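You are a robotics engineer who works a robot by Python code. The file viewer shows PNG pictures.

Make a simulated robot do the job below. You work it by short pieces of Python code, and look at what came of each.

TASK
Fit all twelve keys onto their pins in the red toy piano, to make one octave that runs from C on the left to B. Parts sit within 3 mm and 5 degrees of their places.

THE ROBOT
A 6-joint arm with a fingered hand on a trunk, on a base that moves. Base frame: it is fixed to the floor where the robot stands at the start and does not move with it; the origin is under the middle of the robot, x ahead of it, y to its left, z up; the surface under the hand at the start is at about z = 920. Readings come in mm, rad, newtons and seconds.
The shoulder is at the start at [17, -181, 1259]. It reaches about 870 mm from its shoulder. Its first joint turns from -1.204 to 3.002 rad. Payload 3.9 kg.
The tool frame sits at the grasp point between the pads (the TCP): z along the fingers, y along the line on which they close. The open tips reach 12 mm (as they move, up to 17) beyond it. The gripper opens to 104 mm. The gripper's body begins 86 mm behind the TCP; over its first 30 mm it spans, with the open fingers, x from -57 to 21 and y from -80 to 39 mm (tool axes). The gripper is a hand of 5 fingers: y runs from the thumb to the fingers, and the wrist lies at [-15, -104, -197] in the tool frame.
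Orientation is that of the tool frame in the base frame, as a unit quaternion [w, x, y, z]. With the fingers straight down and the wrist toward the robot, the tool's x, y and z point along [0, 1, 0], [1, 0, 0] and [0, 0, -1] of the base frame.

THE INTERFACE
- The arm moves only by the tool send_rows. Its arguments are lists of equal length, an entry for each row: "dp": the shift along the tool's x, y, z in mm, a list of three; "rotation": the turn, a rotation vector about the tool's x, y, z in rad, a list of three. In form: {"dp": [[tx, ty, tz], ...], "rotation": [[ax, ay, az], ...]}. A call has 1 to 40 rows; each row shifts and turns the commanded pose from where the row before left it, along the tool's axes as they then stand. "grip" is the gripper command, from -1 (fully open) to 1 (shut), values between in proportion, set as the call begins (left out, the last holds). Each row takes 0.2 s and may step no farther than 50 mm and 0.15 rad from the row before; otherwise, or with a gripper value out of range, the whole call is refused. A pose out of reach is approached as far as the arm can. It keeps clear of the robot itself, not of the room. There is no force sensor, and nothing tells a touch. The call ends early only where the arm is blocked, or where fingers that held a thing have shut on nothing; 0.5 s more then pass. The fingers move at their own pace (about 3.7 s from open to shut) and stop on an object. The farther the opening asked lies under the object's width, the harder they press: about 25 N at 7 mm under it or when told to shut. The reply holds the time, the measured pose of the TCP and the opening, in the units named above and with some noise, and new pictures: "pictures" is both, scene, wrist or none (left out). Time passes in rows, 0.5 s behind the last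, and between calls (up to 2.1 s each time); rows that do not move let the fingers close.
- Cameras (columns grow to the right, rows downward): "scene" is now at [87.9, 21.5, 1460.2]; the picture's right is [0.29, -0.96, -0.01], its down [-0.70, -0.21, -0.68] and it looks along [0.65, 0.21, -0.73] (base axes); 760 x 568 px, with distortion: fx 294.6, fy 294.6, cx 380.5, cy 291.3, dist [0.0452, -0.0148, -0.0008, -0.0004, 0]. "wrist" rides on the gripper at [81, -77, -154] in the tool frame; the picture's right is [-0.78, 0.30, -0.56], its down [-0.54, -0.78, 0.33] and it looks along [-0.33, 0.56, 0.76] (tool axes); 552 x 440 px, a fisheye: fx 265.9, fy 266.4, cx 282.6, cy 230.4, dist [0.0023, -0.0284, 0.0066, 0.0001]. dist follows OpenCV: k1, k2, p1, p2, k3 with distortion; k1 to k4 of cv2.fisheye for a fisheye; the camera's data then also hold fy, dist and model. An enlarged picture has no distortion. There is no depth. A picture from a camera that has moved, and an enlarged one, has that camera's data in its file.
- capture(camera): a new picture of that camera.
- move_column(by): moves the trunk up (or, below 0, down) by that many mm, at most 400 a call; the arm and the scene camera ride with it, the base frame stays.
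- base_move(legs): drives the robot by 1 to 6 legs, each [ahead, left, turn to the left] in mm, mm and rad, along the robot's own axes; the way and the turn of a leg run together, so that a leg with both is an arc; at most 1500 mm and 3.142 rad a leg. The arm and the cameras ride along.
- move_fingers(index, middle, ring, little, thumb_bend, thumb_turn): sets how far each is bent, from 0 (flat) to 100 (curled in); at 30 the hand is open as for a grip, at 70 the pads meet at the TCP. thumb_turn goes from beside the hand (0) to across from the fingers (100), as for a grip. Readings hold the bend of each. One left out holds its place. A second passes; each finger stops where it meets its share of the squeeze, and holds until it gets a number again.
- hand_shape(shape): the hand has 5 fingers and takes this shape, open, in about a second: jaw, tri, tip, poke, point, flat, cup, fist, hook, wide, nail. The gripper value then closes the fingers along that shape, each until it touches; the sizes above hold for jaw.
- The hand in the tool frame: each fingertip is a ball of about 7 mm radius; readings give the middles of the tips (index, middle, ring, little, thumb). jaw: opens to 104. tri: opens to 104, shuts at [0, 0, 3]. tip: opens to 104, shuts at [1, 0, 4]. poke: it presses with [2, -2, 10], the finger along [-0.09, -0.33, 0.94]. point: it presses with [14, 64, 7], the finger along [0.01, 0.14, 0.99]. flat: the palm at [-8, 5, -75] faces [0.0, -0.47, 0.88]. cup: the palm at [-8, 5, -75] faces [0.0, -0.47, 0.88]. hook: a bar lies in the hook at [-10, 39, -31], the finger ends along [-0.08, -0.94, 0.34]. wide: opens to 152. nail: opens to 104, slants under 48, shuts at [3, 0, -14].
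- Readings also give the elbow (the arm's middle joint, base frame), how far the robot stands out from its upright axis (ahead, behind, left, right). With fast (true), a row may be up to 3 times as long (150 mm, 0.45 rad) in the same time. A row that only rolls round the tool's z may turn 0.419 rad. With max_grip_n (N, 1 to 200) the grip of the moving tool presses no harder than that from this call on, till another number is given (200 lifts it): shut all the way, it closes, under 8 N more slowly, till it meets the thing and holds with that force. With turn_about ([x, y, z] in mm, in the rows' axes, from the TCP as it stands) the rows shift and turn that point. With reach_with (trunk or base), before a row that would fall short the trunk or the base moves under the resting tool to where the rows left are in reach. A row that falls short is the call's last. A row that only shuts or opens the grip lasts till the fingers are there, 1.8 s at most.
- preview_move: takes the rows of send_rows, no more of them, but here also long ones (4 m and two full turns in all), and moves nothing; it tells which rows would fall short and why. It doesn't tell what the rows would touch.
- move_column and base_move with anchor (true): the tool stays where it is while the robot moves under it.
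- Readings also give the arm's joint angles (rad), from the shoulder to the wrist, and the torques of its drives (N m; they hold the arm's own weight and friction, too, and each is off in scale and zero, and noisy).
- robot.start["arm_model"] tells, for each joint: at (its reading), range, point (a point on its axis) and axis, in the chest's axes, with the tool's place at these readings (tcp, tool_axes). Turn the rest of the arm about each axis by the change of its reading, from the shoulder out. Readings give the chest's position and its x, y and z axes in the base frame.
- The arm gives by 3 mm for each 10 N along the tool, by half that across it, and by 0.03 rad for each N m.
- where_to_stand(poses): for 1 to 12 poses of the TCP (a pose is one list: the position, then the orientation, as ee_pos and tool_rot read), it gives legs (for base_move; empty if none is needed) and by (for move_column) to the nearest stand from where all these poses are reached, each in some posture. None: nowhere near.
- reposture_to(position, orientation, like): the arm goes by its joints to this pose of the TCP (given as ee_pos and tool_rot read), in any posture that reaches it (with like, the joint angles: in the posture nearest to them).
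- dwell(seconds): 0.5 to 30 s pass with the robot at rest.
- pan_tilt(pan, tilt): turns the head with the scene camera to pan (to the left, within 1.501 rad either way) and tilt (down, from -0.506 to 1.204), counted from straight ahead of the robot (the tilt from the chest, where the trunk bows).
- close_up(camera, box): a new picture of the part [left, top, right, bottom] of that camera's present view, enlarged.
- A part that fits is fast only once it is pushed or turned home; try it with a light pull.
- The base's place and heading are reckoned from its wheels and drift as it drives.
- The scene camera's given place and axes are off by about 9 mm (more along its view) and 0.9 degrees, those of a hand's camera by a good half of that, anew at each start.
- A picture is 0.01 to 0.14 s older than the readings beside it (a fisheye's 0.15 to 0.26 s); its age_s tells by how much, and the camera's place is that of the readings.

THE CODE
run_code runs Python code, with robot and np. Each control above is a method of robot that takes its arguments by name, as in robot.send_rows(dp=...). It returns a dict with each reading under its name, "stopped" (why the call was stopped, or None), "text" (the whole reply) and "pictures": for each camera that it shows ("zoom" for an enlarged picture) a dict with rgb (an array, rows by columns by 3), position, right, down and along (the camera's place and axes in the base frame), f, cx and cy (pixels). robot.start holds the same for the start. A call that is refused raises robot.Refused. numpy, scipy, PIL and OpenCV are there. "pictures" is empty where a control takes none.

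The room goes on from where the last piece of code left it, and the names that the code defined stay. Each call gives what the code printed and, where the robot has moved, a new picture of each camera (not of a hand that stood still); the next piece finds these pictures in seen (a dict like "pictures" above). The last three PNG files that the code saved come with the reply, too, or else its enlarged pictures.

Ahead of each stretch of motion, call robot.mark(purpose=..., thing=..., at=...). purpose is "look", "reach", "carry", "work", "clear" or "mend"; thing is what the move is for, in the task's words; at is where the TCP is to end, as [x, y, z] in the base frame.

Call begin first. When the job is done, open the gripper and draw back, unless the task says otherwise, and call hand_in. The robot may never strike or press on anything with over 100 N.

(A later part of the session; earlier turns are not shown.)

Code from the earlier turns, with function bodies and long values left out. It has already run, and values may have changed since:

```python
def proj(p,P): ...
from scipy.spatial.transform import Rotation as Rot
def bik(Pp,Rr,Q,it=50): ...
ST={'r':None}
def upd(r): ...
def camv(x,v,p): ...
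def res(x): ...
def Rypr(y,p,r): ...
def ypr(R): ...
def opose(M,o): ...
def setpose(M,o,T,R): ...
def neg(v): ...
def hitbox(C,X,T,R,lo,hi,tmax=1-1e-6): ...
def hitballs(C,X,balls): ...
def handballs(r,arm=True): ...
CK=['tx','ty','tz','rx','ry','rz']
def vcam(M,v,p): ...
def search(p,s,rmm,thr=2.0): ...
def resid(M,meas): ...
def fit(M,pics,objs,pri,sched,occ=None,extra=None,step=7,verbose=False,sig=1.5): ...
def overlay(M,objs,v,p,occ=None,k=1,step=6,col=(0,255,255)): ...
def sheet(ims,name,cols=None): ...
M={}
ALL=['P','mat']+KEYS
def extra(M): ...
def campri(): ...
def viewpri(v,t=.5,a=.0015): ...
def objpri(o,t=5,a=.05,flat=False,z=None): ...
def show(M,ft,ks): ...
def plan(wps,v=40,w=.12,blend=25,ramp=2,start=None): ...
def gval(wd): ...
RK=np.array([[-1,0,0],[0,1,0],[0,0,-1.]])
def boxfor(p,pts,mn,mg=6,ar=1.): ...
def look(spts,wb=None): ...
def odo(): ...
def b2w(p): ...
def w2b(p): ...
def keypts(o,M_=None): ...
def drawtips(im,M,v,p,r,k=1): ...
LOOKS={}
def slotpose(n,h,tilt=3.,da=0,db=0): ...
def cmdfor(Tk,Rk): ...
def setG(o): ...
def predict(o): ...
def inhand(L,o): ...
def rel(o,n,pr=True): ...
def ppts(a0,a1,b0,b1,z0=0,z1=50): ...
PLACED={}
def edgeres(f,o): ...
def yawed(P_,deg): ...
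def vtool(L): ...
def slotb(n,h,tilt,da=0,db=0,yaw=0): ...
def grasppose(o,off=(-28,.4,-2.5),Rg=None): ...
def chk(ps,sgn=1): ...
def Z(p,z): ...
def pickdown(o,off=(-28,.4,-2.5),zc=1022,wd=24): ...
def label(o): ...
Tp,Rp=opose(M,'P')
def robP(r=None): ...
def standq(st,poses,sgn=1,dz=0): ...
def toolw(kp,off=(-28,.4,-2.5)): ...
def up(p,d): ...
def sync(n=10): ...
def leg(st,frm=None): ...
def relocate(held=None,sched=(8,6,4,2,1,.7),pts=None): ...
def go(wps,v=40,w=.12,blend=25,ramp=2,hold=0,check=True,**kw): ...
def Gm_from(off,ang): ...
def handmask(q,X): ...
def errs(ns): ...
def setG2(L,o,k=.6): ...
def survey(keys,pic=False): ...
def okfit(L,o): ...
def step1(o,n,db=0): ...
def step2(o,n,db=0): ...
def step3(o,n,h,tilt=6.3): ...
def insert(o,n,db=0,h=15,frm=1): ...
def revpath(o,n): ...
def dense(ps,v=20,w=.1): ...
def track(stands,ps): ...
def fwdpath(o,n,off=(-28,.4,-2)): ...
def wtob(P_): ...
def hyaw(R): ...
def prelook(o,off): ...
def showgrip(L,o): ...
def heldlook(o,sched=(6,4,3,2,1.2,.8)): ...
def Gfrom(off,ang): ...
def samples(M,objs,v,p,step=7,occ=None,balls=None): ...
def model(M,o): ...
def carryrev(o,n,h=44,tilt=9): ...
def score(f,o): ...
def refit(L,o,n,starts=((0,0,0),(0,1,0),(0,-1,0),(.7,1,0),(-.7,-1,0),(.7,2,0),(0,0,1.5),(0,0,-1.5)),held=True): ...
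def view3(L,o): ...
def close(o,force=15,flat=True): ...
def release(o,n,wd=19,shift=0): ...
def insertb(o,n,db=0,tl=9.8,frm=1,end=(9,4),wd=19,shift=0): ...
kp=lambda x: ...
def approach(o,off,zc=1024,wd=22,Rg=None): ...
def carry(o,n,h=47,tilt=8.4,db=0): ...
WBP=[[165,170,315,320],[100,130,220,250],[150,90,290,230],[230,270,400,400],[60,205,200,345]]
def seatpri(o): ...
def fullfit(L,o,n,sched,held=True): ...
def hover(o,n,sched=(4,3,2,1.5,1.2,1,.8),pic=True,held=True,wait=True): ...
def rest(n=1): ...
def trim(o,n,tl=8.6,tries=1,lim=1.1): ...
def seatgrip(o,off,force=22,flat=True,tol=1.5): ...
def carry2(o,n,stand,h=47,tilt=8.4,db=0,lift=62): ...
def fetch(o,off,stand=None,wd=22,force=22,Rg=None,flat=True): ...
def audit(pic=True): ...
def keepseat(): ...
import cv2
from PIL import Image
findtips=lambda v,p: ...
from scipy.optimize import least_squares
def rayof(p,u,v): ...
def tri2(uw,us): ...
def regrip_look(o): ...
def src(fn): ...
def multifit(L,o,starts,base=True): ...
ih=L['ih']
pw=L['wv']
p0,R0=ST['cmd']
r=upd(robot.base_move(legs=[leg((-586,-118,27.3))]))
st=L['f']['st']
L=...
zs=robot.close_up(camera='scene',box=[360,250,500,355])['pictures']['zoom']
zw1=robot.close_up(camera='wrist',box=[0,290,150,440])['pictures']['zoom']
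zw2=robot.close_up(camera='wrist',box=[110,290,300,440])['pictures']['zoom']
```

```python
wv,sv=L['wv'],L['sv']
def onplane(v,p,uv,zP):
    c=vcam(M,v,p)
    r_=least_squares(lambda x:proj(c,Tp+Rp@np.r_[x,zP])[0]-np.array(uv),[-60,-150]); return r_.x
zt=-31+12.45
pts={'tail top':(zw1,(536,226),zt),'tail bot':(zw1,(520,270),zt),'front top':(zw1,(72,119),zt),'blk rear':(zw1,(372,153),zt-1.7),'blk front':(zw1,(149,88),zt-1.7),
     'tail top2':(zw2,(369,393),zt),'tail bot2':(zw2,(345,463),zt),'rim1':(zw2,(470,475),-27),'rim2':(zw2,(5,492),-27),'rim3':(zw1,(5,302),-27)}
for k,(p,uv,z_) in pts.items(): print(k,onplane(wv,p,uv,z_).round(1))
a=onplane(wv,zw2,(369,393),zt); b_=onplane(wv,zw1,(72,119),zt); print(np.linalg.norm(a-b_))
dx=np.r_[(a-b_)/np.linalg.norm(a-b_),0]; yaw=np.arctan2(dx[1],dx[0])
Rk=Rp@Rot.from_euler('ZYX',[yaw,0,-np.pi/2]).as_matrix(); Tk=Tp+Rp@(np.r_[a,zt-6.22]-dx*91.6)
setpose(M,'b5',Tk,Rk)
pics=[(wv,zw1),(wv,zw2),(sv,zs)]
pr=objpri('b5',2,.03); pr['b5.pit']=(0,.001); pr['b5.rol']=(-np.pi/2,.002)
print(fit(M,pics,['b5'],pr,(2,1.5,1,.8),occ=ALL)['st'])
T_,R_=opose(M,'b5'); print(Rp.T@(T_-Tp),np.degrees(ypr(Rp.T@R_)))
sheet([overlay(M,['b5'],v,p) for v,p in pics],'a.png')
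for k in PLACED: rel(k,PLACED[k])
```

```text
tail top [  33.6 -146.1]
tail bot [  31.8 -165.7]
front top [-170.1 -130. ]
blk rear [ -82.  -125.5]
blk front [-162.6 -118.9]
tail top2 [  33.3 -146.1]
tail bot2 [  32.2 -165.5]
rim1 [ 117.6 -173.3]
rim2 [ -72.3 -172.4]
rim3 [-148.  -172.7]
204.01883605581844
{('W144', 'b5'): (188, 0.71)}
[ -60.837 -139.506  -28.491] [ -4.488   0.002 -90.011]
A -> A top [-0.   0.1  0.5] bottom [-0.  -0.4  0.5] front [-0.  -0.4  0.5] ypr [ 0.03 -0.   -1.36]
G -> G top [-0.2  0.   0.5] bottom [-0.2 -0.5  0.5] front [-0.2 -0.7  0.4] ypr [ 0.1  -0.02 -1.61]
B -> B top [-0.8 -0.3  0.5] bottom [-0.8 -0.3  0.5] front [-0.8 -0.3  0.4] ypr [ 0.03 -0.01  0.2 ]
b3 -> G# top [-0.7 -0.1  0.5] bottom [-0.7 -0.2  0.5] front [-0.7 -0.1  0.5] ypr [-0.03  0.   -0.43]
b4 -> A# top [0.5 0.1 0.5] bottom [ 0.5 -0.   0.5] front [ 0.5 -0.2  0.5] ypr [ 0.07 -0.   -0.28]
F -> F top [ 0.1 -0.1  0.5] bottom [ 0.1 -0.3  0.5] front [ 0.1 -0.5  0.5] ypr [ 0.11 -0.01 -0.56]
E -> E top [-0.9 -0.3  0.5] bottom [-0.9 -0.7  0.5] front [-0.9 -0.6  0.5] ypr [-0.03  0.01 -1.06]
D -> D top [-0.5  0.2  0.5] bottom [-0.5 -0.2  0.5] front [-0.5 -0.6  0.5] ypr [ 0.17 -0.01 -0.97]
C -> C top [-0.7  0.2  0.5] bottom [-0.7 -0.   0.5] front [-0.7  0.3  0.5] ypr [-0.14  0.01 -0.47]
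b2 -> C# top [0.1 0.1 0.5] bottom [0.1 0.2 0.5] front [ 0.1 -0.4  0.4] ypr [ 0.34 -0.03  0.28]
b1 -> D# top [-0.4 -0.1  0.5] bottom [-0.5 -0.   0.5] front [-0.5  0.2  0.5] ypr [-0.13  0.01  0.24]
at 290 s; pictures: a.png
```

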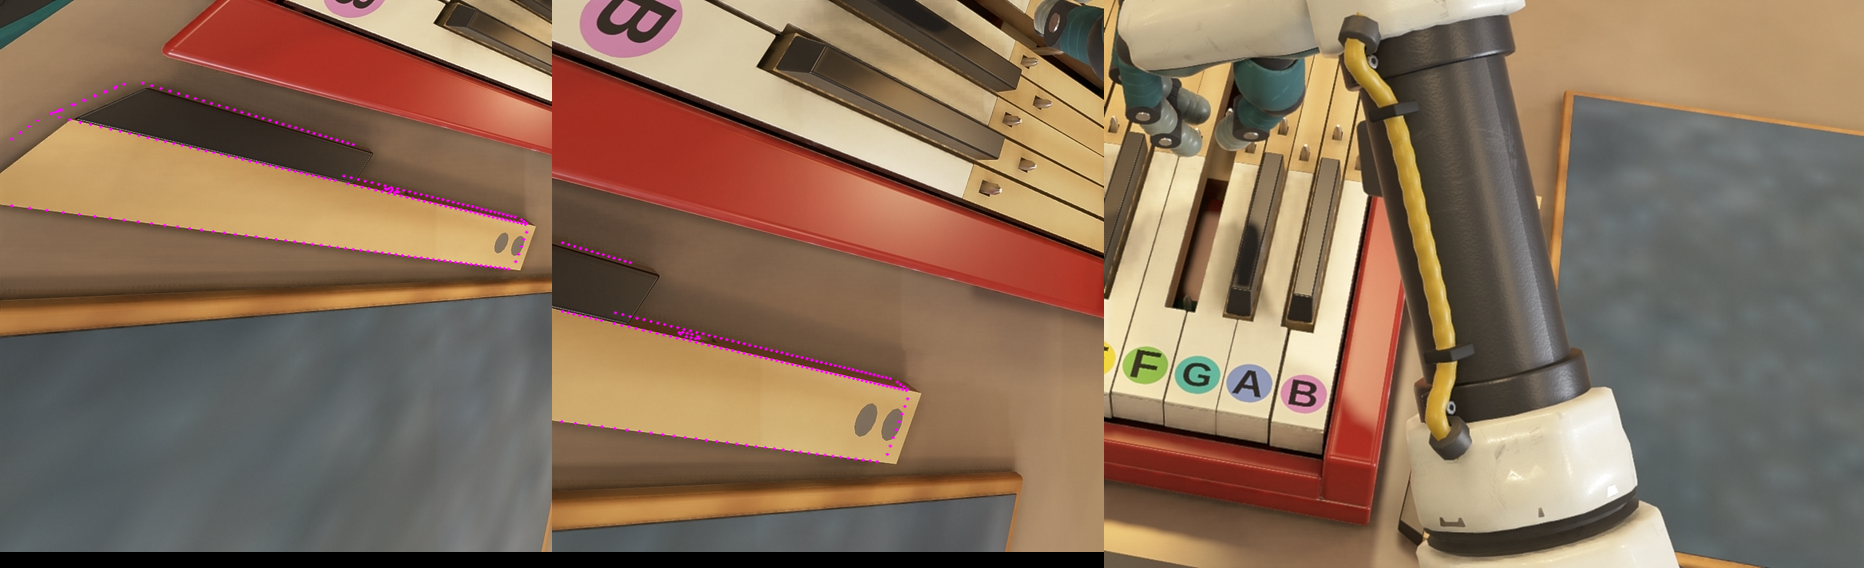

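```python
ZT=-31.6
Rk=Rp@Rot.from_euler('ZYX',[np.radians(-4.5),0,-np.pi/2]).as_matrix(); setpose(M,'b5',Tp+Rp@np.array([-57,-139,ZT+6.22]),Rk)
EH=np.array([2.6,-1.2,1.2]); TH=np.array([0,-16.,2.8])
def Rlean(lean,yaw=0): return Rp@Rot.from_euler('ZYX',[yaw,0,lean],degrees=True).as_matrix()@RK
def thumbcmd(P_,lean=18,yaw=0):
    Rw=Rlean(lean,yaw); return (w2b(Tp+Rp@(np.array(P_,float)-EH)-Rw@TH), odo()[0].T@Rw)
tg=thumbcmd((-14,-175,ZT+30))
print(tg[0].round(1), 'wrist',(Rp.T@Rlean(18)@[-15,-104,-197]).round())
p0,R0=ST['cmd']
robot.mark(purpose='mend',thing=label('b5'),at=thumbcmd((-14,-163,ZT+15.2))[0].tolist())
go([thumbcmd((-22,-180,58)),tg],v=22,w=.07,blend=[22],ramp=2,hold=3,grip=gval(15))
r=ST['r']; print([r['fingertips'][k] for k in (0,1,4)],r['grip_width'],r['elbow'])
def lylook(o='b5',roll=-90,rs=.002,pic=True):
    L=look([keypts(o)],WBP)
    pr={**viewpri(L['sv'],.7,.0015),**viewpri(L['wv'],2,.004)}
    oth=['A','B','b4','G','b3']
    for k in oth: pr.update(seatpri(k))
    fit(M,L['pics'],['P']+oth,pr,(3,2,1.5,1),occ=ALL)
    pk=objpri(o,4,.05); pk[o+'.pit']=(0,.001); pk[o+'.rol']=(np.radians(roll),rs)
    if rs<.01: pk[o+'.z']=(Tp[2]+ZT+(6.22 if roll<-45 else 19.93),.6)
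    fit(M,L['pics'],[o],pk,(3,2,1.5,1),occ=ALL); pr.update(pk)
    L['f']=fit(M,L['pics'],['P',o]+oth,pr,(1.5,1,.8),occ=ALL)
    print({k:v for k,v in L['f']['st'].items() if k[1] in (o,'P','B')})
    T_,R_=opose(M,o); print('key',(Rp.T@(T_-Tp)).round(1),np.degrees(ypr(Rp.T@R_)).round(1),'pivot edge b at front/CoM/tail',[round(float((Rp.T@(T_+R_@[x,6.22,-19.93]-Tp))[1]),1) for x in (-115.5,5,91.6)])
    pv,Rv=vtool(L); th=np.array(L['r']['fingertips'][4]); L['th']=Rp.T@(pv+Rv@th-Tp)
    L['e']=Rp.T@(pv-b2w(ST['cmd'][0])); print('thumb',L['th'].round(1),th,'vis-cmd',L['e'].round(1))
    if pic: showgrip(L,o)
    return L
L=lylook()
```

```text
[622.3 249.7 961.2] wrist [  15. -160.  155.]
rows 15 t 293.3 pos [621.8 249.1 957.4] err [-0.5 -0.6 -3.8] [-0.11  0.09 -0.1 ] w 15.9 trunk 9.0 q [ 0.3   0.66  1.53  1.49 -1.37 -1.08]
[[8.8, 14.1, 4.2], [-9.0, 15.5, 2.4], [-0.5, -14.8, 3.2]] 15.9 [298.1, 54.8, 1104.5]
{('S145', 'P'): (117, 0.52), ('S145', 'b5'): (158, 0.97), ('S145', 'B'): (211, 0.96), ('W145', 'b5'): (384, 0.95), ('W145', 'B'): (244, 1.0), ('W145', 'P'): (103, 1.0)}
key [ -55.8 -139.6  -27.4] [ -4.6  -0.  -90.1] pivot edge b at front/CoM/tail [-150.3, -159.9, -166.8]
thumb [ -15.4 -172.8   -4.8] [ -0.5 -14.8   3.2] vis-cmd [ 0.6 -0.3 -2. ]
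at 293 s; pictures: scene, wrist, a.png
```

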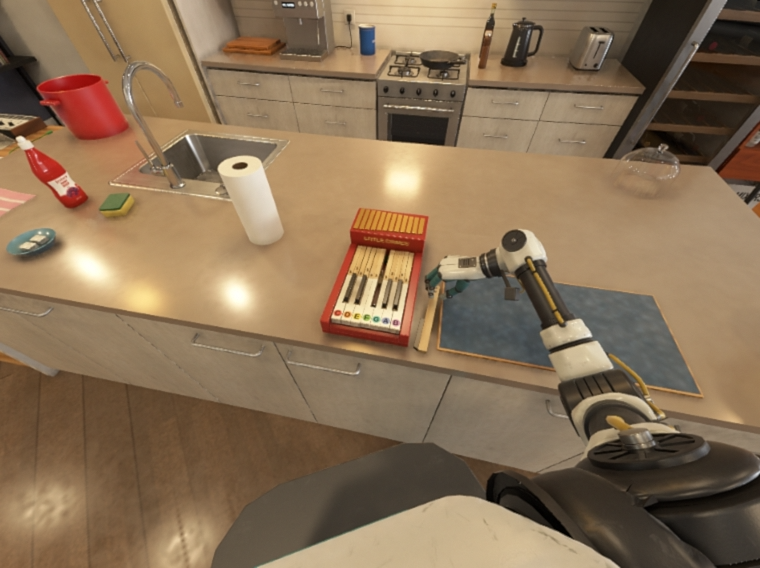

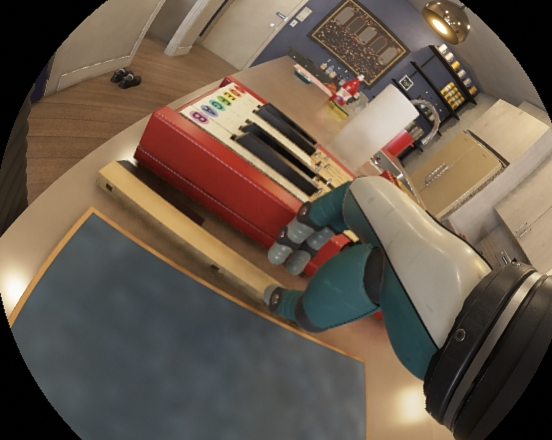

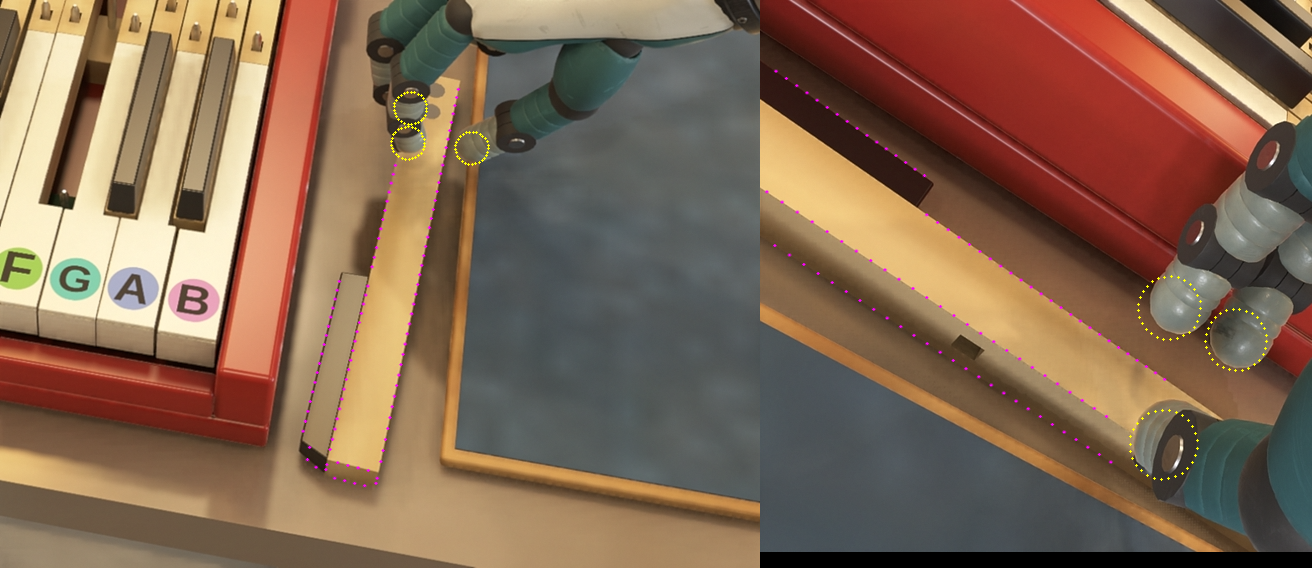

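```python
def tmove(ds,v=3,hold=3,**kw):
    pc,Rc=ST['cmd']; A=odo()[0].T@Rp
    return go([(pc+A@np.array(d,float),Rc) for d in ds],v=v,blend=kw.pop('blend',1.5),ramp=kw.pop('ramp',0),hold=hold,**kw)
ZT=-33.0
tmove([np.array([-15.4,-173.3,-15.6])-L['th']],v=4,hold=4)
L=lylook()
```

```text
rows 7 t 294.8 pos [620.6 248.5 949.4] err [-1.7 -0.8 -1. ] [-0.1   0.2  -0.08] w 15.9 trunk 9.0 q [ 0.29  0.65  1.51  1.49 -1.37 -1.1 ]
{('S146', 'P'): (117, 0.71), ('S146', 'b5'): (156, 0.9), ('S146', 'B'): (211, 0.96), ('W146', 'b5'): (380, 0.93), ('W146', 'B'): (211, 1.0), ('W146', 'P'): (105, 1.0)}
key [ -56.  -139.4  -27.7] [ -4.6  -0.  -90. ] pivot edge b at front/CoM/tail [-150.1, -159.7, -166.6]
thumb [ -15.9 -173.7  -13.4] [ -0.5 -14.8   3.2] vis-cmd [ 0.1 -0.7  0.2]
at 295 s; pictures: scene, wrist, a.png
```

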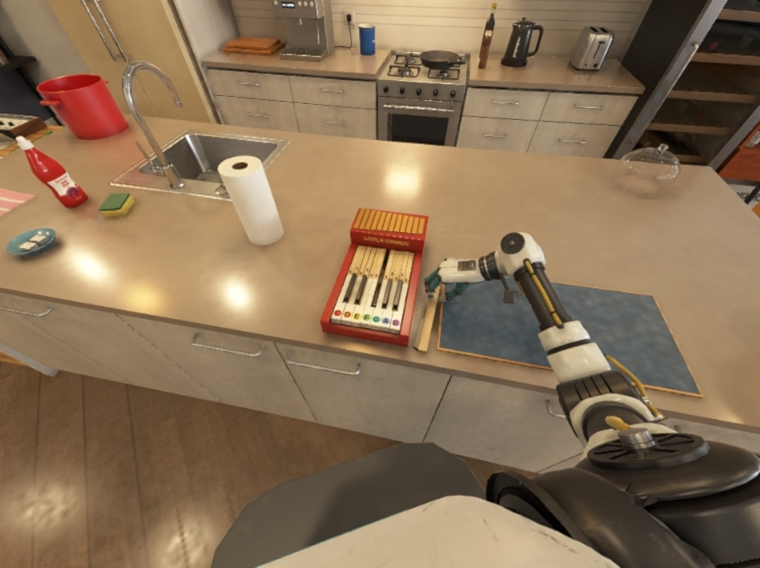

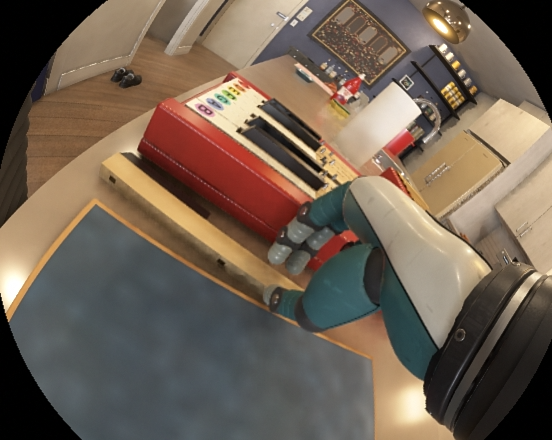

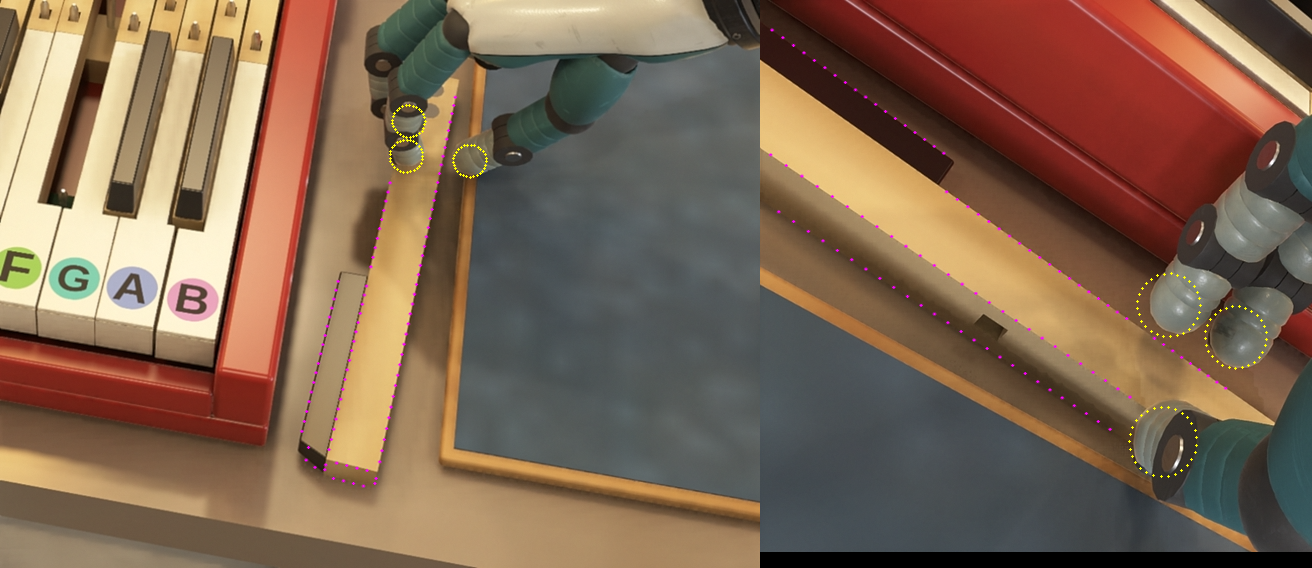

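```python
ZT=-33.7
th=L['th']
tmove([np.array([-15.9,-171.3,-17.8])-th,np.array([-15.7,-168,-18.8])-th,np.array([-15.4,-161.0,-18.8])-th],v=2.5,hold=4)
L=lylook()
```

```text
rows 11 t 297.5 pos [623.4 262.3 944.7] err [-1.3  0.6 -0.3] [-0.1   0.11 -0.21] w 14.0 trunk 9.0 q [ 0.31  0.6   1.5   1.44 -1.38 -1.1 ]
{('S147', 'P'): (116, 0.61), ('S147', 'b5'): (163, 0.88), ('S147', 'B'): (205, 0.99), ('W147', 'b5'): (390, 0.95), ('W147', 'B'): (221, 1.0), ('W147', 'P'): (83, 1.0)}
key [ -56.5 -135.6  -27.7] [ -2.  -0. -90.] pivot edge b at front/CoM/tail [-151.5, -155.7, -158.6]
thumb [ -15.4 -160.8  -19.5] [  0.1 -15.9   4.3] vis-cmd [0.7 0.2 0.9]
at 298 s; pictures: scene, wrist, a.png
```

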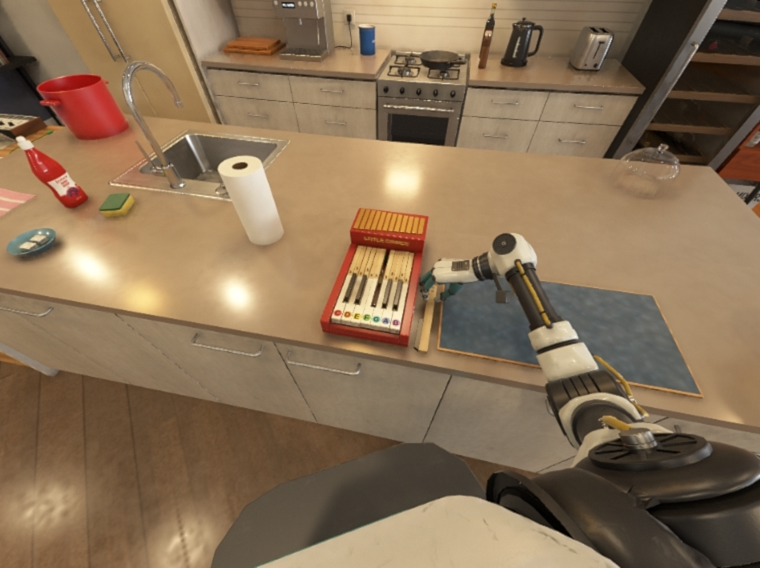

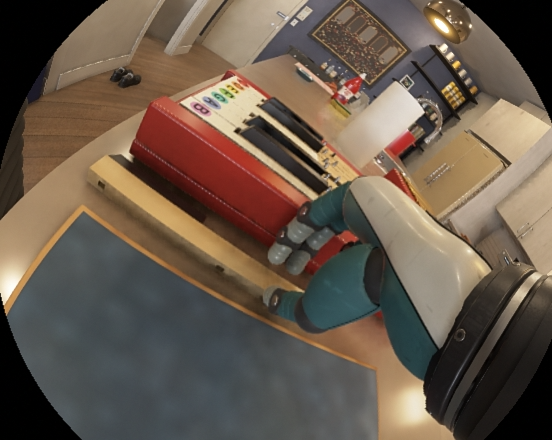

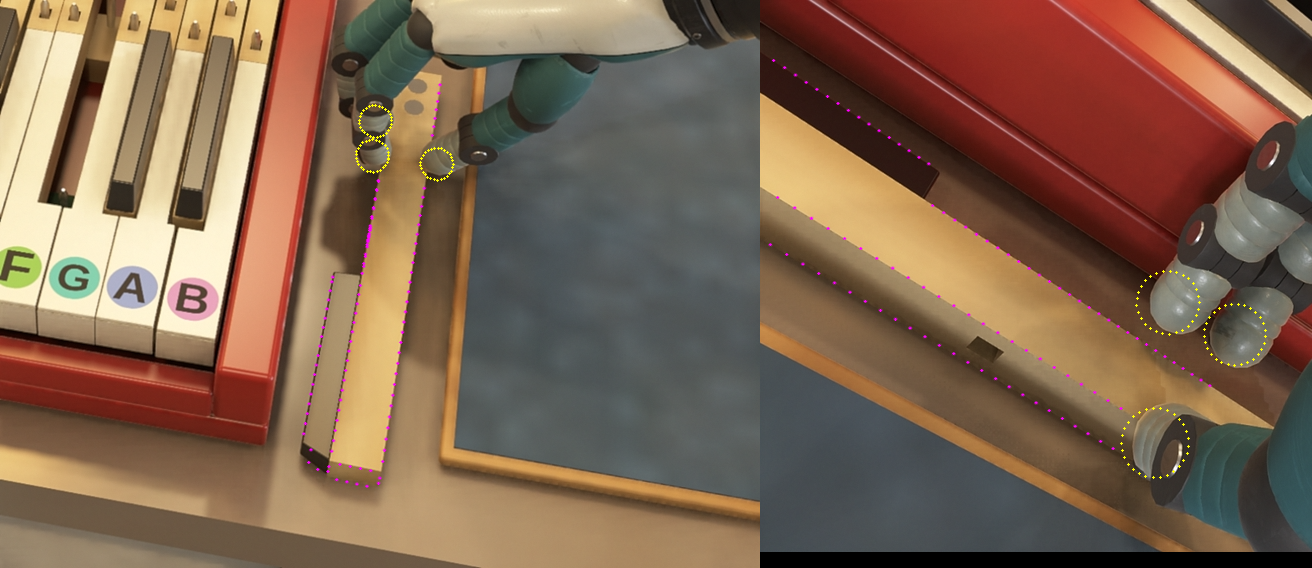

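```python
TH=np.array([0,-15.5,3.3])
def thumbP(L):
    pv,Rv=vtool(L); return Rp.T@(pv+Rv@TH-Tp)
th=thumbP(L); print(th)
tmove([(0,1.8,0),(0,1.8,0.01),np.array([-18,-161,-13])-th,np.array([-34,-157,-9.5])-th,np.array([-51.5,-153.8,-11.5])-th],v=5,hold=3,blend=[.1,.1,2,2])
L=lylook(); print(thumbP(L))
zref=robot.close_up(camera='wrist',box=[240,265,310,335])['pictures']['zoom']
```

```text
[ -15.308 -160.76   -18.422]
rows 12 t 300.5 pos [589.4 273.6 950.9] err [-0.5 -0.3 -1. ] [-0.   -0.01 -0.23] w 16.2 trunk 9.0 q [ 0.18  0.64  1.69  1.46 -1.31 -1.  ]
{('S148', 'P'): (113, 0.66), ('S148', 'b5'): (157, 0.9), ('S148', 'B'): (221, 0.92), ('W148', 'b5'): (362, 0.99), ('W148', 'B'): (183, 0.99), ('W148', 'P'): (159, 1.0)}
key [ -56.3 -135.5  -27.6] [ -2.   -0.  -90.1] pivot edge b at front/CoM/tail [-151.5, -155.6, -158.6]
thumb [ -51.7 -155.   -12.1] [  0.4 -16.3   3.5] vis-cmd [ 0.9 -0.3  0.8]
[ -51.252 -154.289  -11.637]
at 301 s; pictures: scene, wrist, a.png
```

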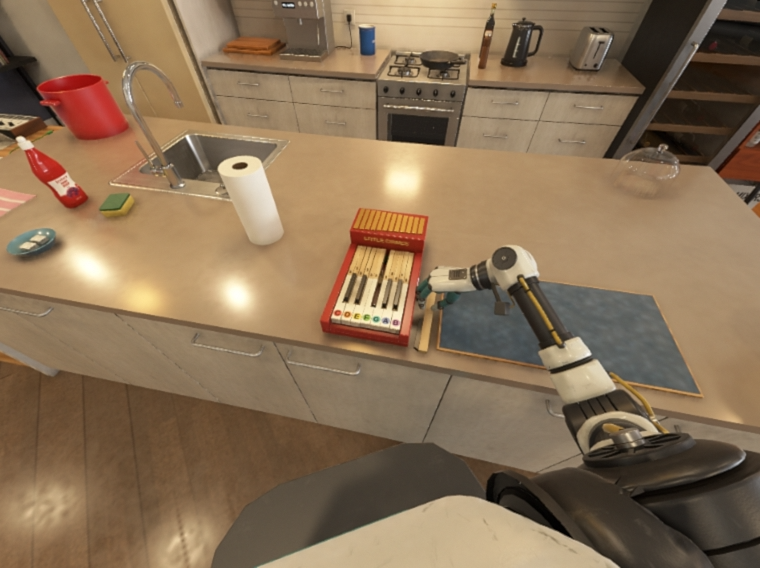

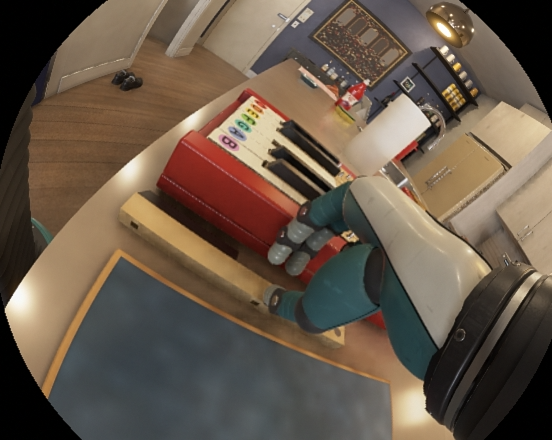

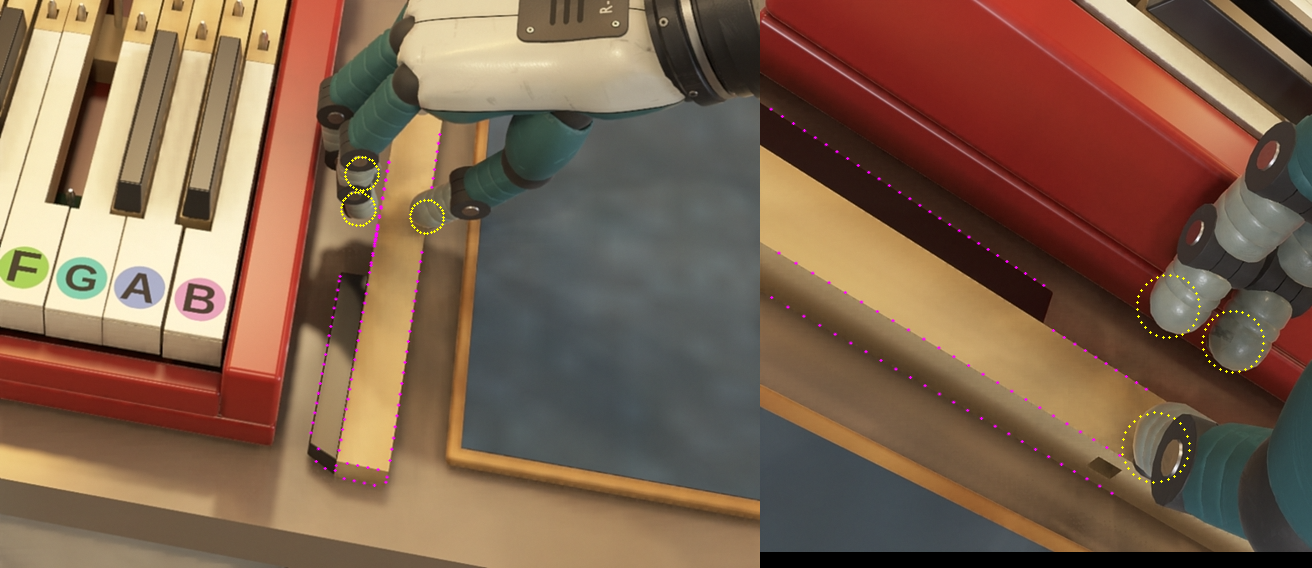

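```python
th0=thumbP(L); c0=ST['cmd'][0].copy()
def thumbshift():
    z=robot.close_up(camera='wrist',box=[240,265,310,335])['pictures']['zoom']
    g0=cv2.cvtColor(zref['rgb'],cv2.COLOR_RGB2GRAY); g1=cv2.cvtColor(z['rgb'],cv2.COLOR_RGB2GRAY)
    m=cv2.matchTemplate(g1,g0[225:345,245:310],cv2.TM_CCOEFF_NORMED); _,mx,_,lc=cv2.minMaxLoc(m)
    print('thumb shift px',lc[0]-245,lc[1]-225,'px/mm',round(z['f']/170,1),round(mx,2)); return z
tmove([(0,-.3,-5.2),(0,-5.0,-5.6)],v=1.5,hold=3,blend=.5)
z=thumbshift()
def rolllook(starts):
    global L
    T0,R0_=opose(M,'b5'); piv=T0+R0_@[0,6.22,-19.93]; yw=ypr(R0_)[0]
    L=look([keypts('b5')],WBP)
    pr={**viewpri(L['sv'],.7,.0015),**viewpri(L['wv'],2,.004)}; oth=['A','B','b4','G','b3']
    for k in oth: pr.update(seatpri(k))
    fit(M,L['pics'],['P']+oth,pr,(3,2,1.5,1),occ=ALL); res=[]
    for ro in starts:
        R_=Rot.from_euler('ZYX',[yw,0,np.radians(ro)]).as_matrix(); setpose(M,'b5',piv-R_@[0,6.22,-19.93],R_)
        pk=objpri('b5',3,.05); pk['b5.pit']=(0,.002); pk['b5.rol']=(None,.2)
        f_=fit(M,L['pics'],['b5'],pk,(2.5,2,1.5,1,.8),occ=ALL); res.append((sum(a*q for a,q in f_['st'].values()),opose(M,'b5'),f_['st']))
    res.sort(key=lambda x:-x[0])
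    for sc,(T_,R_),st in res[:2]: print(round(sc),np.degrees(ypr(Rp.T@R_)).round(1),[(Rp.T@(T_+R_@[x,6.22,-19.93]-Tp))[1:].round(1).tolist() for x in (-115.5,5,91.6)],st)
    setpose(M,'b5',*res[0][1]); print('thumb',thumbP(L).round(1)); showgrip(L,'b5')
rolllook((-90,-82,-74,-66))
```

```text
rows 10 t 302.6 pos [590.  270.2 943.7] err [ 0.8  1.2 -2.6] [ 0.01  0.08 -0.1 ] w 15.3 trunk 9.0 q [ 0.18  0.65  1.67  1.47 -1.3  -1.02]
thumb shift px -3 -7 px/mm 11.3 0.95
487 [ -1.9  -0.  -90.4] [[-151.6, -33.5], [-155.7, -33.5], [-158.6, -33.5]] {('S149', 'b5'): (140, 0.94), ('W149', 'b5'): (366, 0.97)}
487 [ -1.9  -0.  -90.4] [[-151.6, -33.5], [-155.7, -33.5], [-158.6, -33.5]] {('S149', 'b5'): (140, 0.94), ('W149', 'b5'): (366, 0.97)}
thumb [ -51.1 -159.   -18.2]
at 303 s; pictures: scene, wrist, a.png
```

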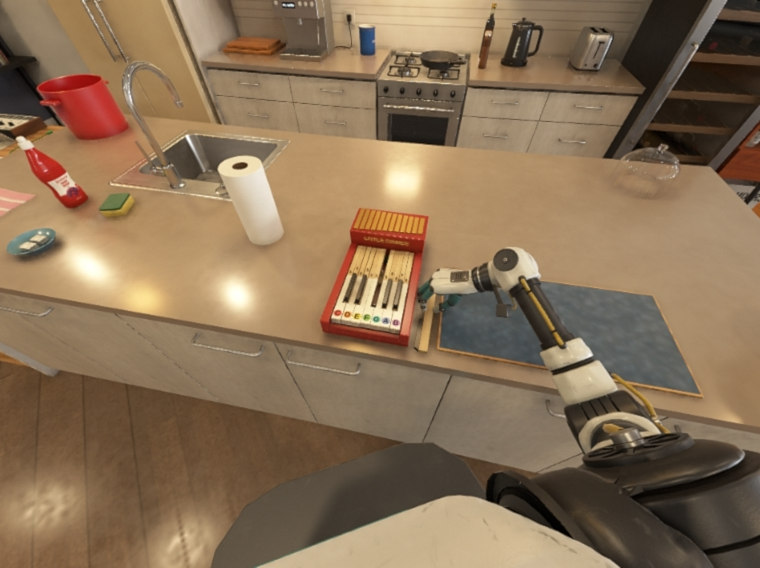

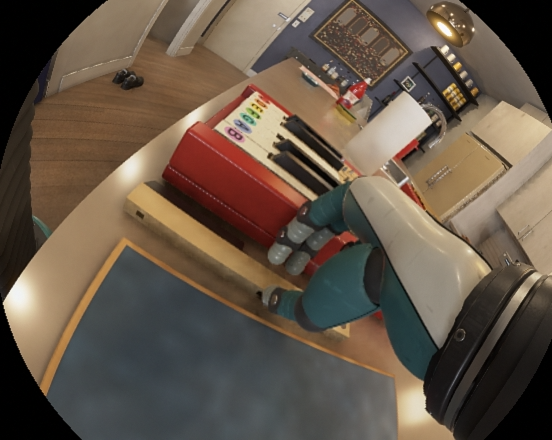

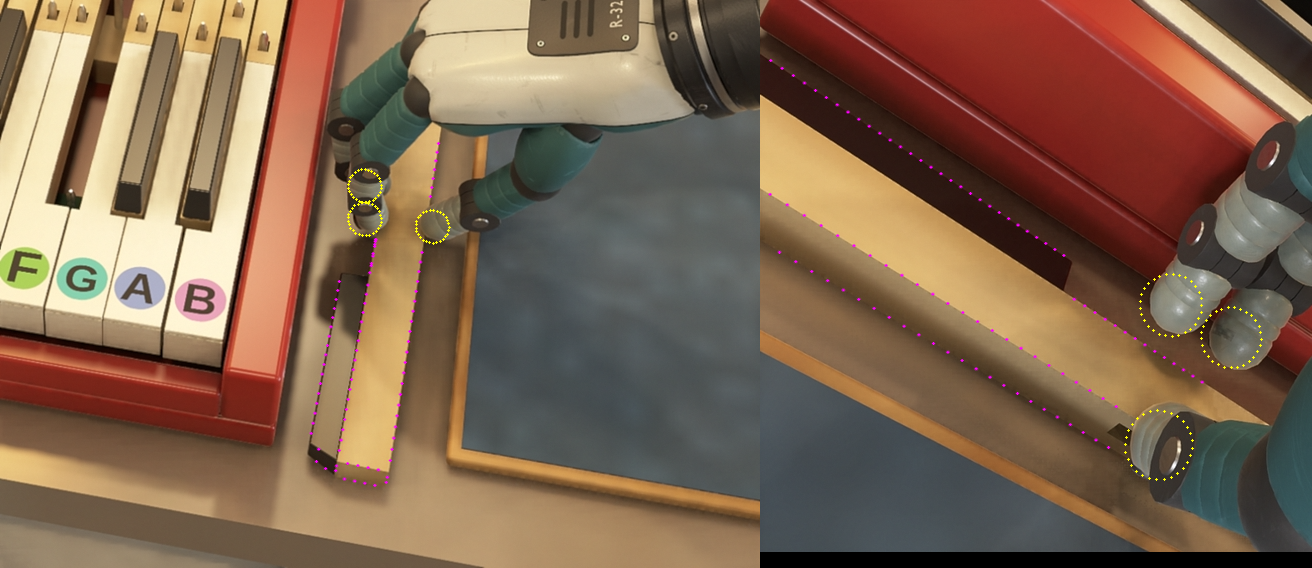

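```python
pv,Rv=vtool(L); tw=pv+Rv@TH
s0=robot.capture(camera='scene')['pictures']['scene']
za=robot.close_up(camera='scene',box=[410,278,474,326])['pictures']['zoom']
zb=robot.close_up(camera='wrist',box=[235,255,325,345])['pictures']['zoom']
ims=[]
for v,p in ((L['sv'],za),(L['wv'],zb)):
    im=np.array(overlay(M,['b5'],v,p)).copy(); c=vcam(M,v,p); uv=np.ravel(proj(c,tw)[0]); d=np.linalg.norm(tw-b2w(np.array(p['position'])))
    cv2.circle(im,(int(uv[0]),int(uv[1])),int(7*p['f']/d),(255,255,0),1); cv2.circle(im,(int(uv[0]),int(uv[1])),2,(255,255,0),-1); ims.append(im); print(uv,p['f']/d)
sheet(ims,'a.png'); print(ST['r']['bend'],LOOKS[148]['r']['bend'],ST['r']['joint torques'],LOOKS[148]['r']['joint torques'])
```

```text
[293.981 373.482] 4.5866949741617775
[243.277 238.69 ] 7.870428874427219
[65.0, 64.0, 95.0, 96.0, 64.0, 100.0] [65.0, 64.0, 95.0, 96.0, 63.0, 100.0] [15.98, 8.71, -0.01, 6.82, 0.4, 0.69, -0.12] [15.16, 9.06, 0.34, 6.73, 0.5, 0.67, -0.15]
at 303 s; pictures: a.png
```

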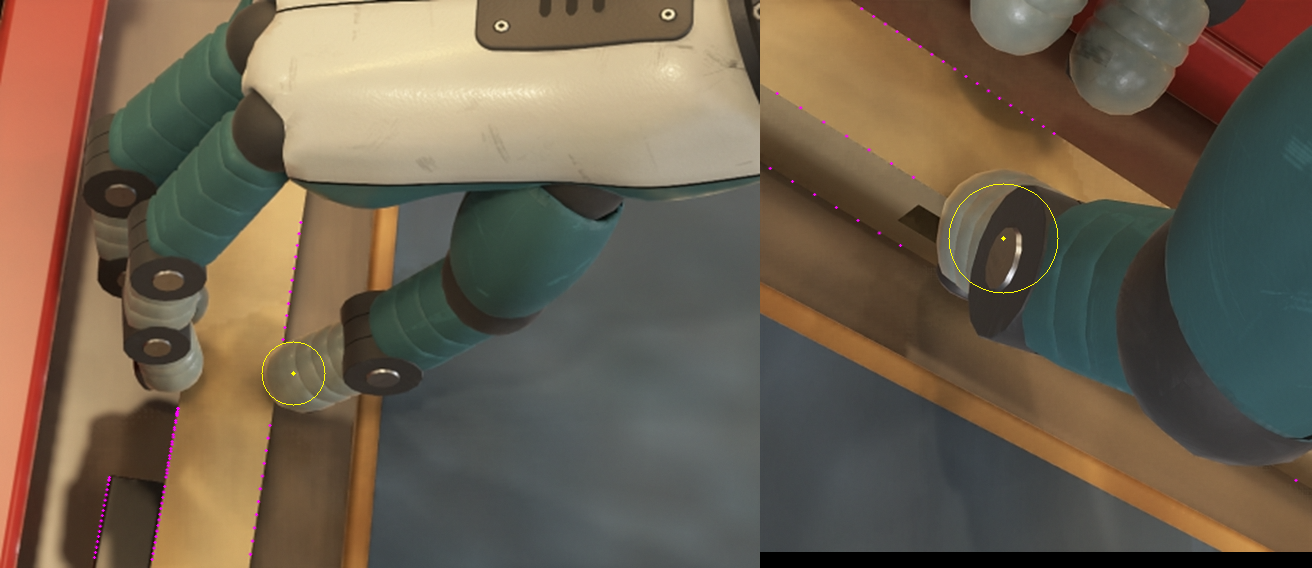

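```python
B0=np.array([[0,1,0],[1,0,0],[0,0,-1.]]).T
def Rpoke(lean,tilt,yaw=0): return Rp@Rot.from_euler('z',yaw,degrees=True).as_matrix()@Rot.from_euler('x',tilt,degrees=True).as_matrix()@Rot.from_euler('y',-lean,degrees=True).as_matrix()@B0
dI=np.array([-.09,-.33,.94]); IX=np.array([2,-2,10.])-7*dI
def pokecmd(P_,Rw,E=np.array([1.,-.4,.5])): return (w2b(Tp+Rp@(np.array(P_,float)-E)-Rw@IX), odo()[0].T@Rw)
def prev(wps):
    p,R=ST['cmd']; dp=[];ro=[]
    for q,Q in wps:
        dp.append((R.T@(q-p)).tolist()); ro.append(Rot.from_matrix(R.T@Q).as_rotvec().tolist()); p,R=q,Q
    return robot.preview_move(dp=dp,rotation=ro)['text']
p0,R0=ST['cmd']
for le,ti,ya in ((22,15,0),(22,15,8),(20,8,5)):
    Rw=Rpoke(le,ti,ya); print(le,ti,ya,'finger',(Rp.T@Rw@dI).round(2),'wrist',(Rp.T@Rw@([-15,-104,-197]-IX)).round(),'cam',(Rp.T@Rw@([81,-77,-154]-IX)).round())
    print(prev([(p0+[0,-15,50],R0),pokecmd((-51,-165,25),Rw),pokecmd((-51,-155,-16),Rw),pokecmd((-51,-175,-17),Rw)]))
print(ST['r']['joint angles'],[j['range'] for j in robot.start['arm_model']['joints']] if 'joints' in robot.start['arm_model'] else robot.start['arm_model'].keys())
```

```text
22 15 0 finger [ 0.05  0.17 -0.98] wrist [-172.  -55.  137.] cam [-131.   45.  133.]
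every row is in reach
fingertips at the last pose, as now bent (base frame): [[599.0, 243.0, 945.0], [597.0, 225.0, 940.0], [551.0, 205.0, 981.0], [545.0, 193.0, 984.0], [570.0, 241.0, 932.0]]
22 15 8 finger [ 0.02  0.18 -0.98] wrist [-162.  -78.  137.] cam [-136.   27.  133.]
every row is in reach
fingertips at the last pose, as now bent (base frame): [[598.0, 245.0, 945.0], [599.0, 227.0, 940.0], [556.0, 200.0, 981.0], [552.0, 188.0, 984.0], [570.0, 239.0, 932.0]]
20 8 5 finger [ 0.01  0.05 -1.  ] wrist [-163.  -53.  149.] cam [-131.   49.  131.]
every row is in reach
fingertips at the last pose, as now bent (base frame): [[599.0, 245.0, 943.0], [598.0, 227.0, 941.0], [556.0, 207.0, 987.0], [552.0, 195.0, 991.0], [570.0, 239.0, 933.0]]
[0.18, 0.646, 0.0, 1.674, 1.466, -1.304, -1.025] dict_keys(['at', 'range', 'point', 'axis', 'slides', 'tcp', 'tool_axes'])
at 303 s; pictures: scene, wrist
```

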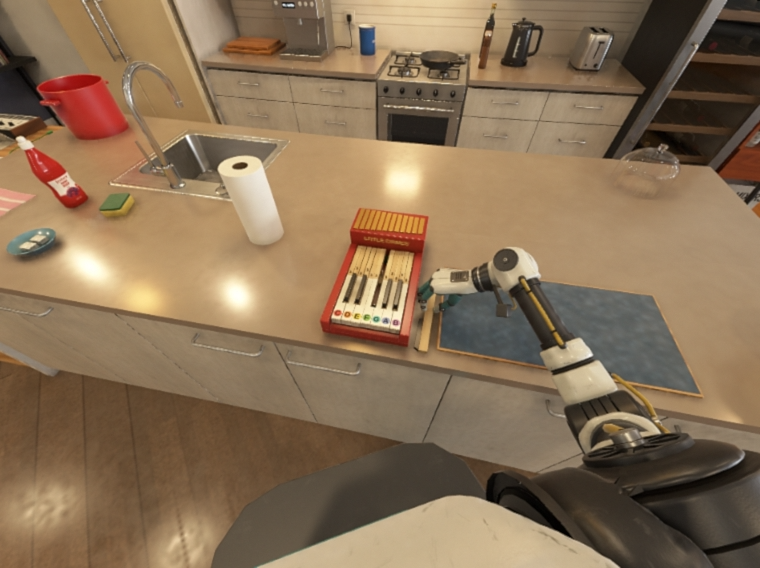

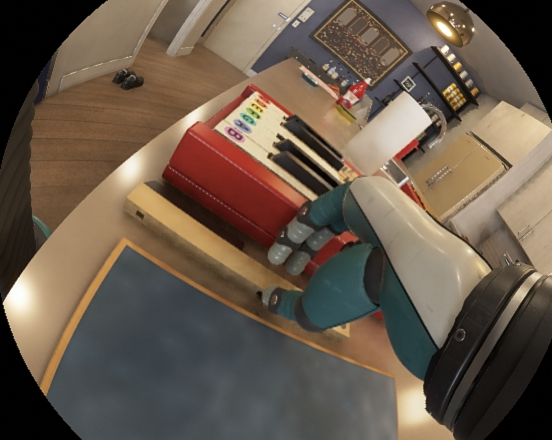

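```python
r=ST['r']; Cp=np.array(r['chest position']); Ca=np.array(r['chest axes']).T
from scipy.spatial.transform import Slerp
def trace(wps,n=6):
    p,R=ST['cmd']; Q=np.array([ST['r']['joint angles']])
    for q,Rq in wps:
        sl=Slerp([0,1],Rot.from_matrix([R,Rq]))
        for t in np.linspace(0,1,n+1)[1:]:
            P_=(1-t)*p+t*q; R_=sl(t).as_matrix()
            out=bik((Ca.T@(P_-Cp))[None],(Ca.T@R_)[None],Q.copy()); Q=out[0] if isinstance(out,tuple) else out
            print(Q.round(2), [np.round(x,2).tolist() for x in out[1:2]] if isinstance(out,tuple) else '')
        p,R=q,Rq
Rw=Rpoke(22,15,4)
trace([pokecmd((-51,-165,25),Rw),pokecmd((-51,-155,-16),Rw)])
print(robot.start['arm_model']['range'])
```

```text
Traceback (most recent call last):
  File "code157", line 13, in <module>
    trace([pokecmd((-51,-165,25),Rw),pokecmd((-51,-155,-16),Rw)])
    ~~~~~^^^^^^^^^^^^^^^^^^^^^^^^^^^^^^^^^^^^^^^^^^^^^^^^^^^^^^^^
  File "code157", line 10, in trace
    print(Q.round(2), [np.round(x,2).tolist() for x in out[1:2]] if isinstance(out,tuple) else '')
                       ~~~~~~~~^^^^^
numpy._core._exceptions._UFuncOutputCastingError: Cannot cast ufunc 'multiply' output from dtype('float64') to dtype('bool') with casting rule 'same_kind'
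at 303 s; pictures: none, as the robot has not moved
```

```python
def trace(wps,n=6):
    p,R=ST['cmd']; Q=np.array([ST['r']['joint angles']])
    for q,Rq in wps:
        sl=Slerp([0,1],Rot.from_matrix([R,Rq]))
        for t in np.linspace(0,1,n+1)[1:]:
            P_=(1-t)*p+t*q; R_=sl(t).as_matrix()
            out=bik((Ca.T@(P_-Cp))[None],(Ca.T@R_)[None],Q.copy()); Q=out[0]
            print(Q.round(2), out[1:])
        p,R=q,Rq
trace([pokecmd((-51,-165,25),Rw),pokecmd((-51,-155,-16),Rw)],5)
print(robot.start['arm_model']['range'])
```

```text
[[-0.    0.72  0.    1.84  1.39 -0.98 -0.73]] (array([ True]), array([0.673]))
[[-0.15  0.71  0.    1.99  1.06 -0.75 -0.3 ]] (array([ True]), array([0.526]))
[[-0.22  0.57  0.    2.07  0.58 -0.72  0.16]] (array([ True]), array([0.443]))
[[-0.22  0.38  0.    2.11  0.16 -0.81  0.49]] (array([ True]), array([0.407]))
[[-0.18  0.18  0.    2.11 -0.2  -0.93  0.72]] (array([ True]), array([0.406]))
[[-0.18  0.16  0.    2.08 -0.21 -0.9   0.72]] (array([ True]), array([0.43]))
[[-0.19  0.15  0.    2.06 -0.22 -0.88  0.72]] (array([ True]), array([0.454]))
[[-0.19  0.14  0.    2.03 -0.23 -0.85  0.72]] (array([ True]), array([0.479]))
[[-0.19  0.12  0.    2.01 -0.25 -0.82  0.72]] (array([ True]), array([0.505]))
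[[-0.19  0.11  0.    1.98 -0.26 -0.8   0.72]] (array([ True]), array([0.513]))
[[-1.15192, 2.96706], [-0.40143, 2.56563], [0.0, 0.0], [0.03491, 2.51327], [-2.86234, 2.86234], [-2.00713, 2.00713], [-3.00197, 3.00197]]
at 303 s; pictures: none, as the robot has not moved
```

```python
p0,R0=ST['cmd']; A=odo()[0].T@Rp
robot.mark(purpose='mend',thing=label('b5'),at=pokecmd((-51,-174,-17),Rw)[0].tolist())
go([(p0+A@[0,-6,24],R0),pokecmd((-51,-165,22),Rw)],v=14,w=.13,blend=[10],ramp=2)
r=upd(robot.hand_shape(shape='poke')); print(r['time'],r['fingertips'],r['bend'])
```

```text
rows 16 t 306.3 pos [584.4 248.2 980.7] err [-0.3  1.5  0.6] [-0.13  0.11  0.07] w 15.4 trunk 9.0 q [-0.17  0.16  2.1  -0.21 -0.94  0.71]
307.9 [[2.5, 3.8, 3.5], [-7.8, -4.1, -45.5], [-25.9, -7.3, -49.3], [-37.8, -8.8, -54.6], [12.5, -0.3, -36.1]] [69.0, 91.0, 91.0, 92.0, 100.0, 92.0]
at 308 s; pictures: scene, wrist
```

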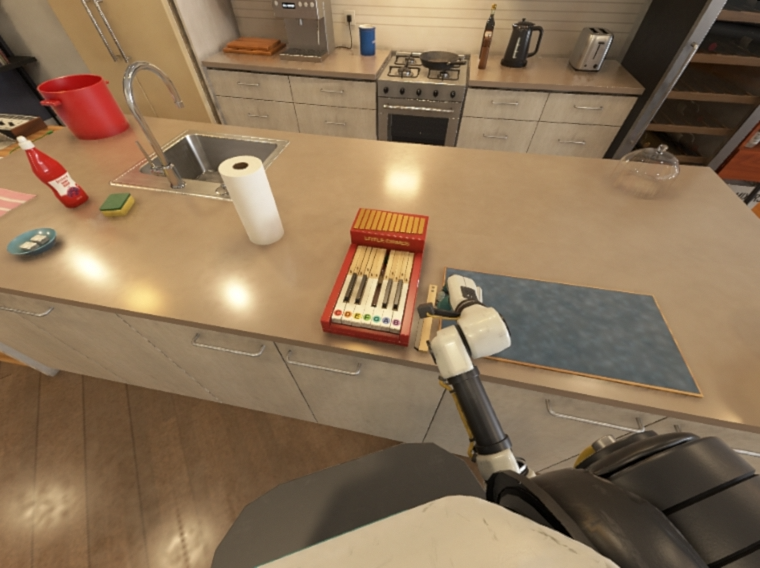

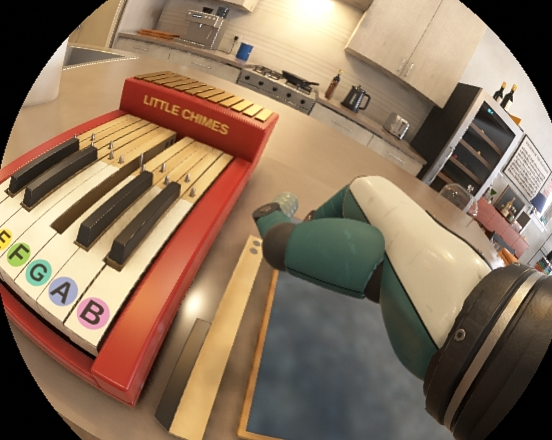

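```python
za=robot.close_up(camera='scene',box=[405,270,485,330])['pictures']['zoom']
zb=robot.close_up(camera='wrist',box=[225,170,335,280])['pictures']['zoom']
sheet([za['rgb'],zb['rgb']],'a.png')
```

```text
at 308 s; pictures: a.png
```

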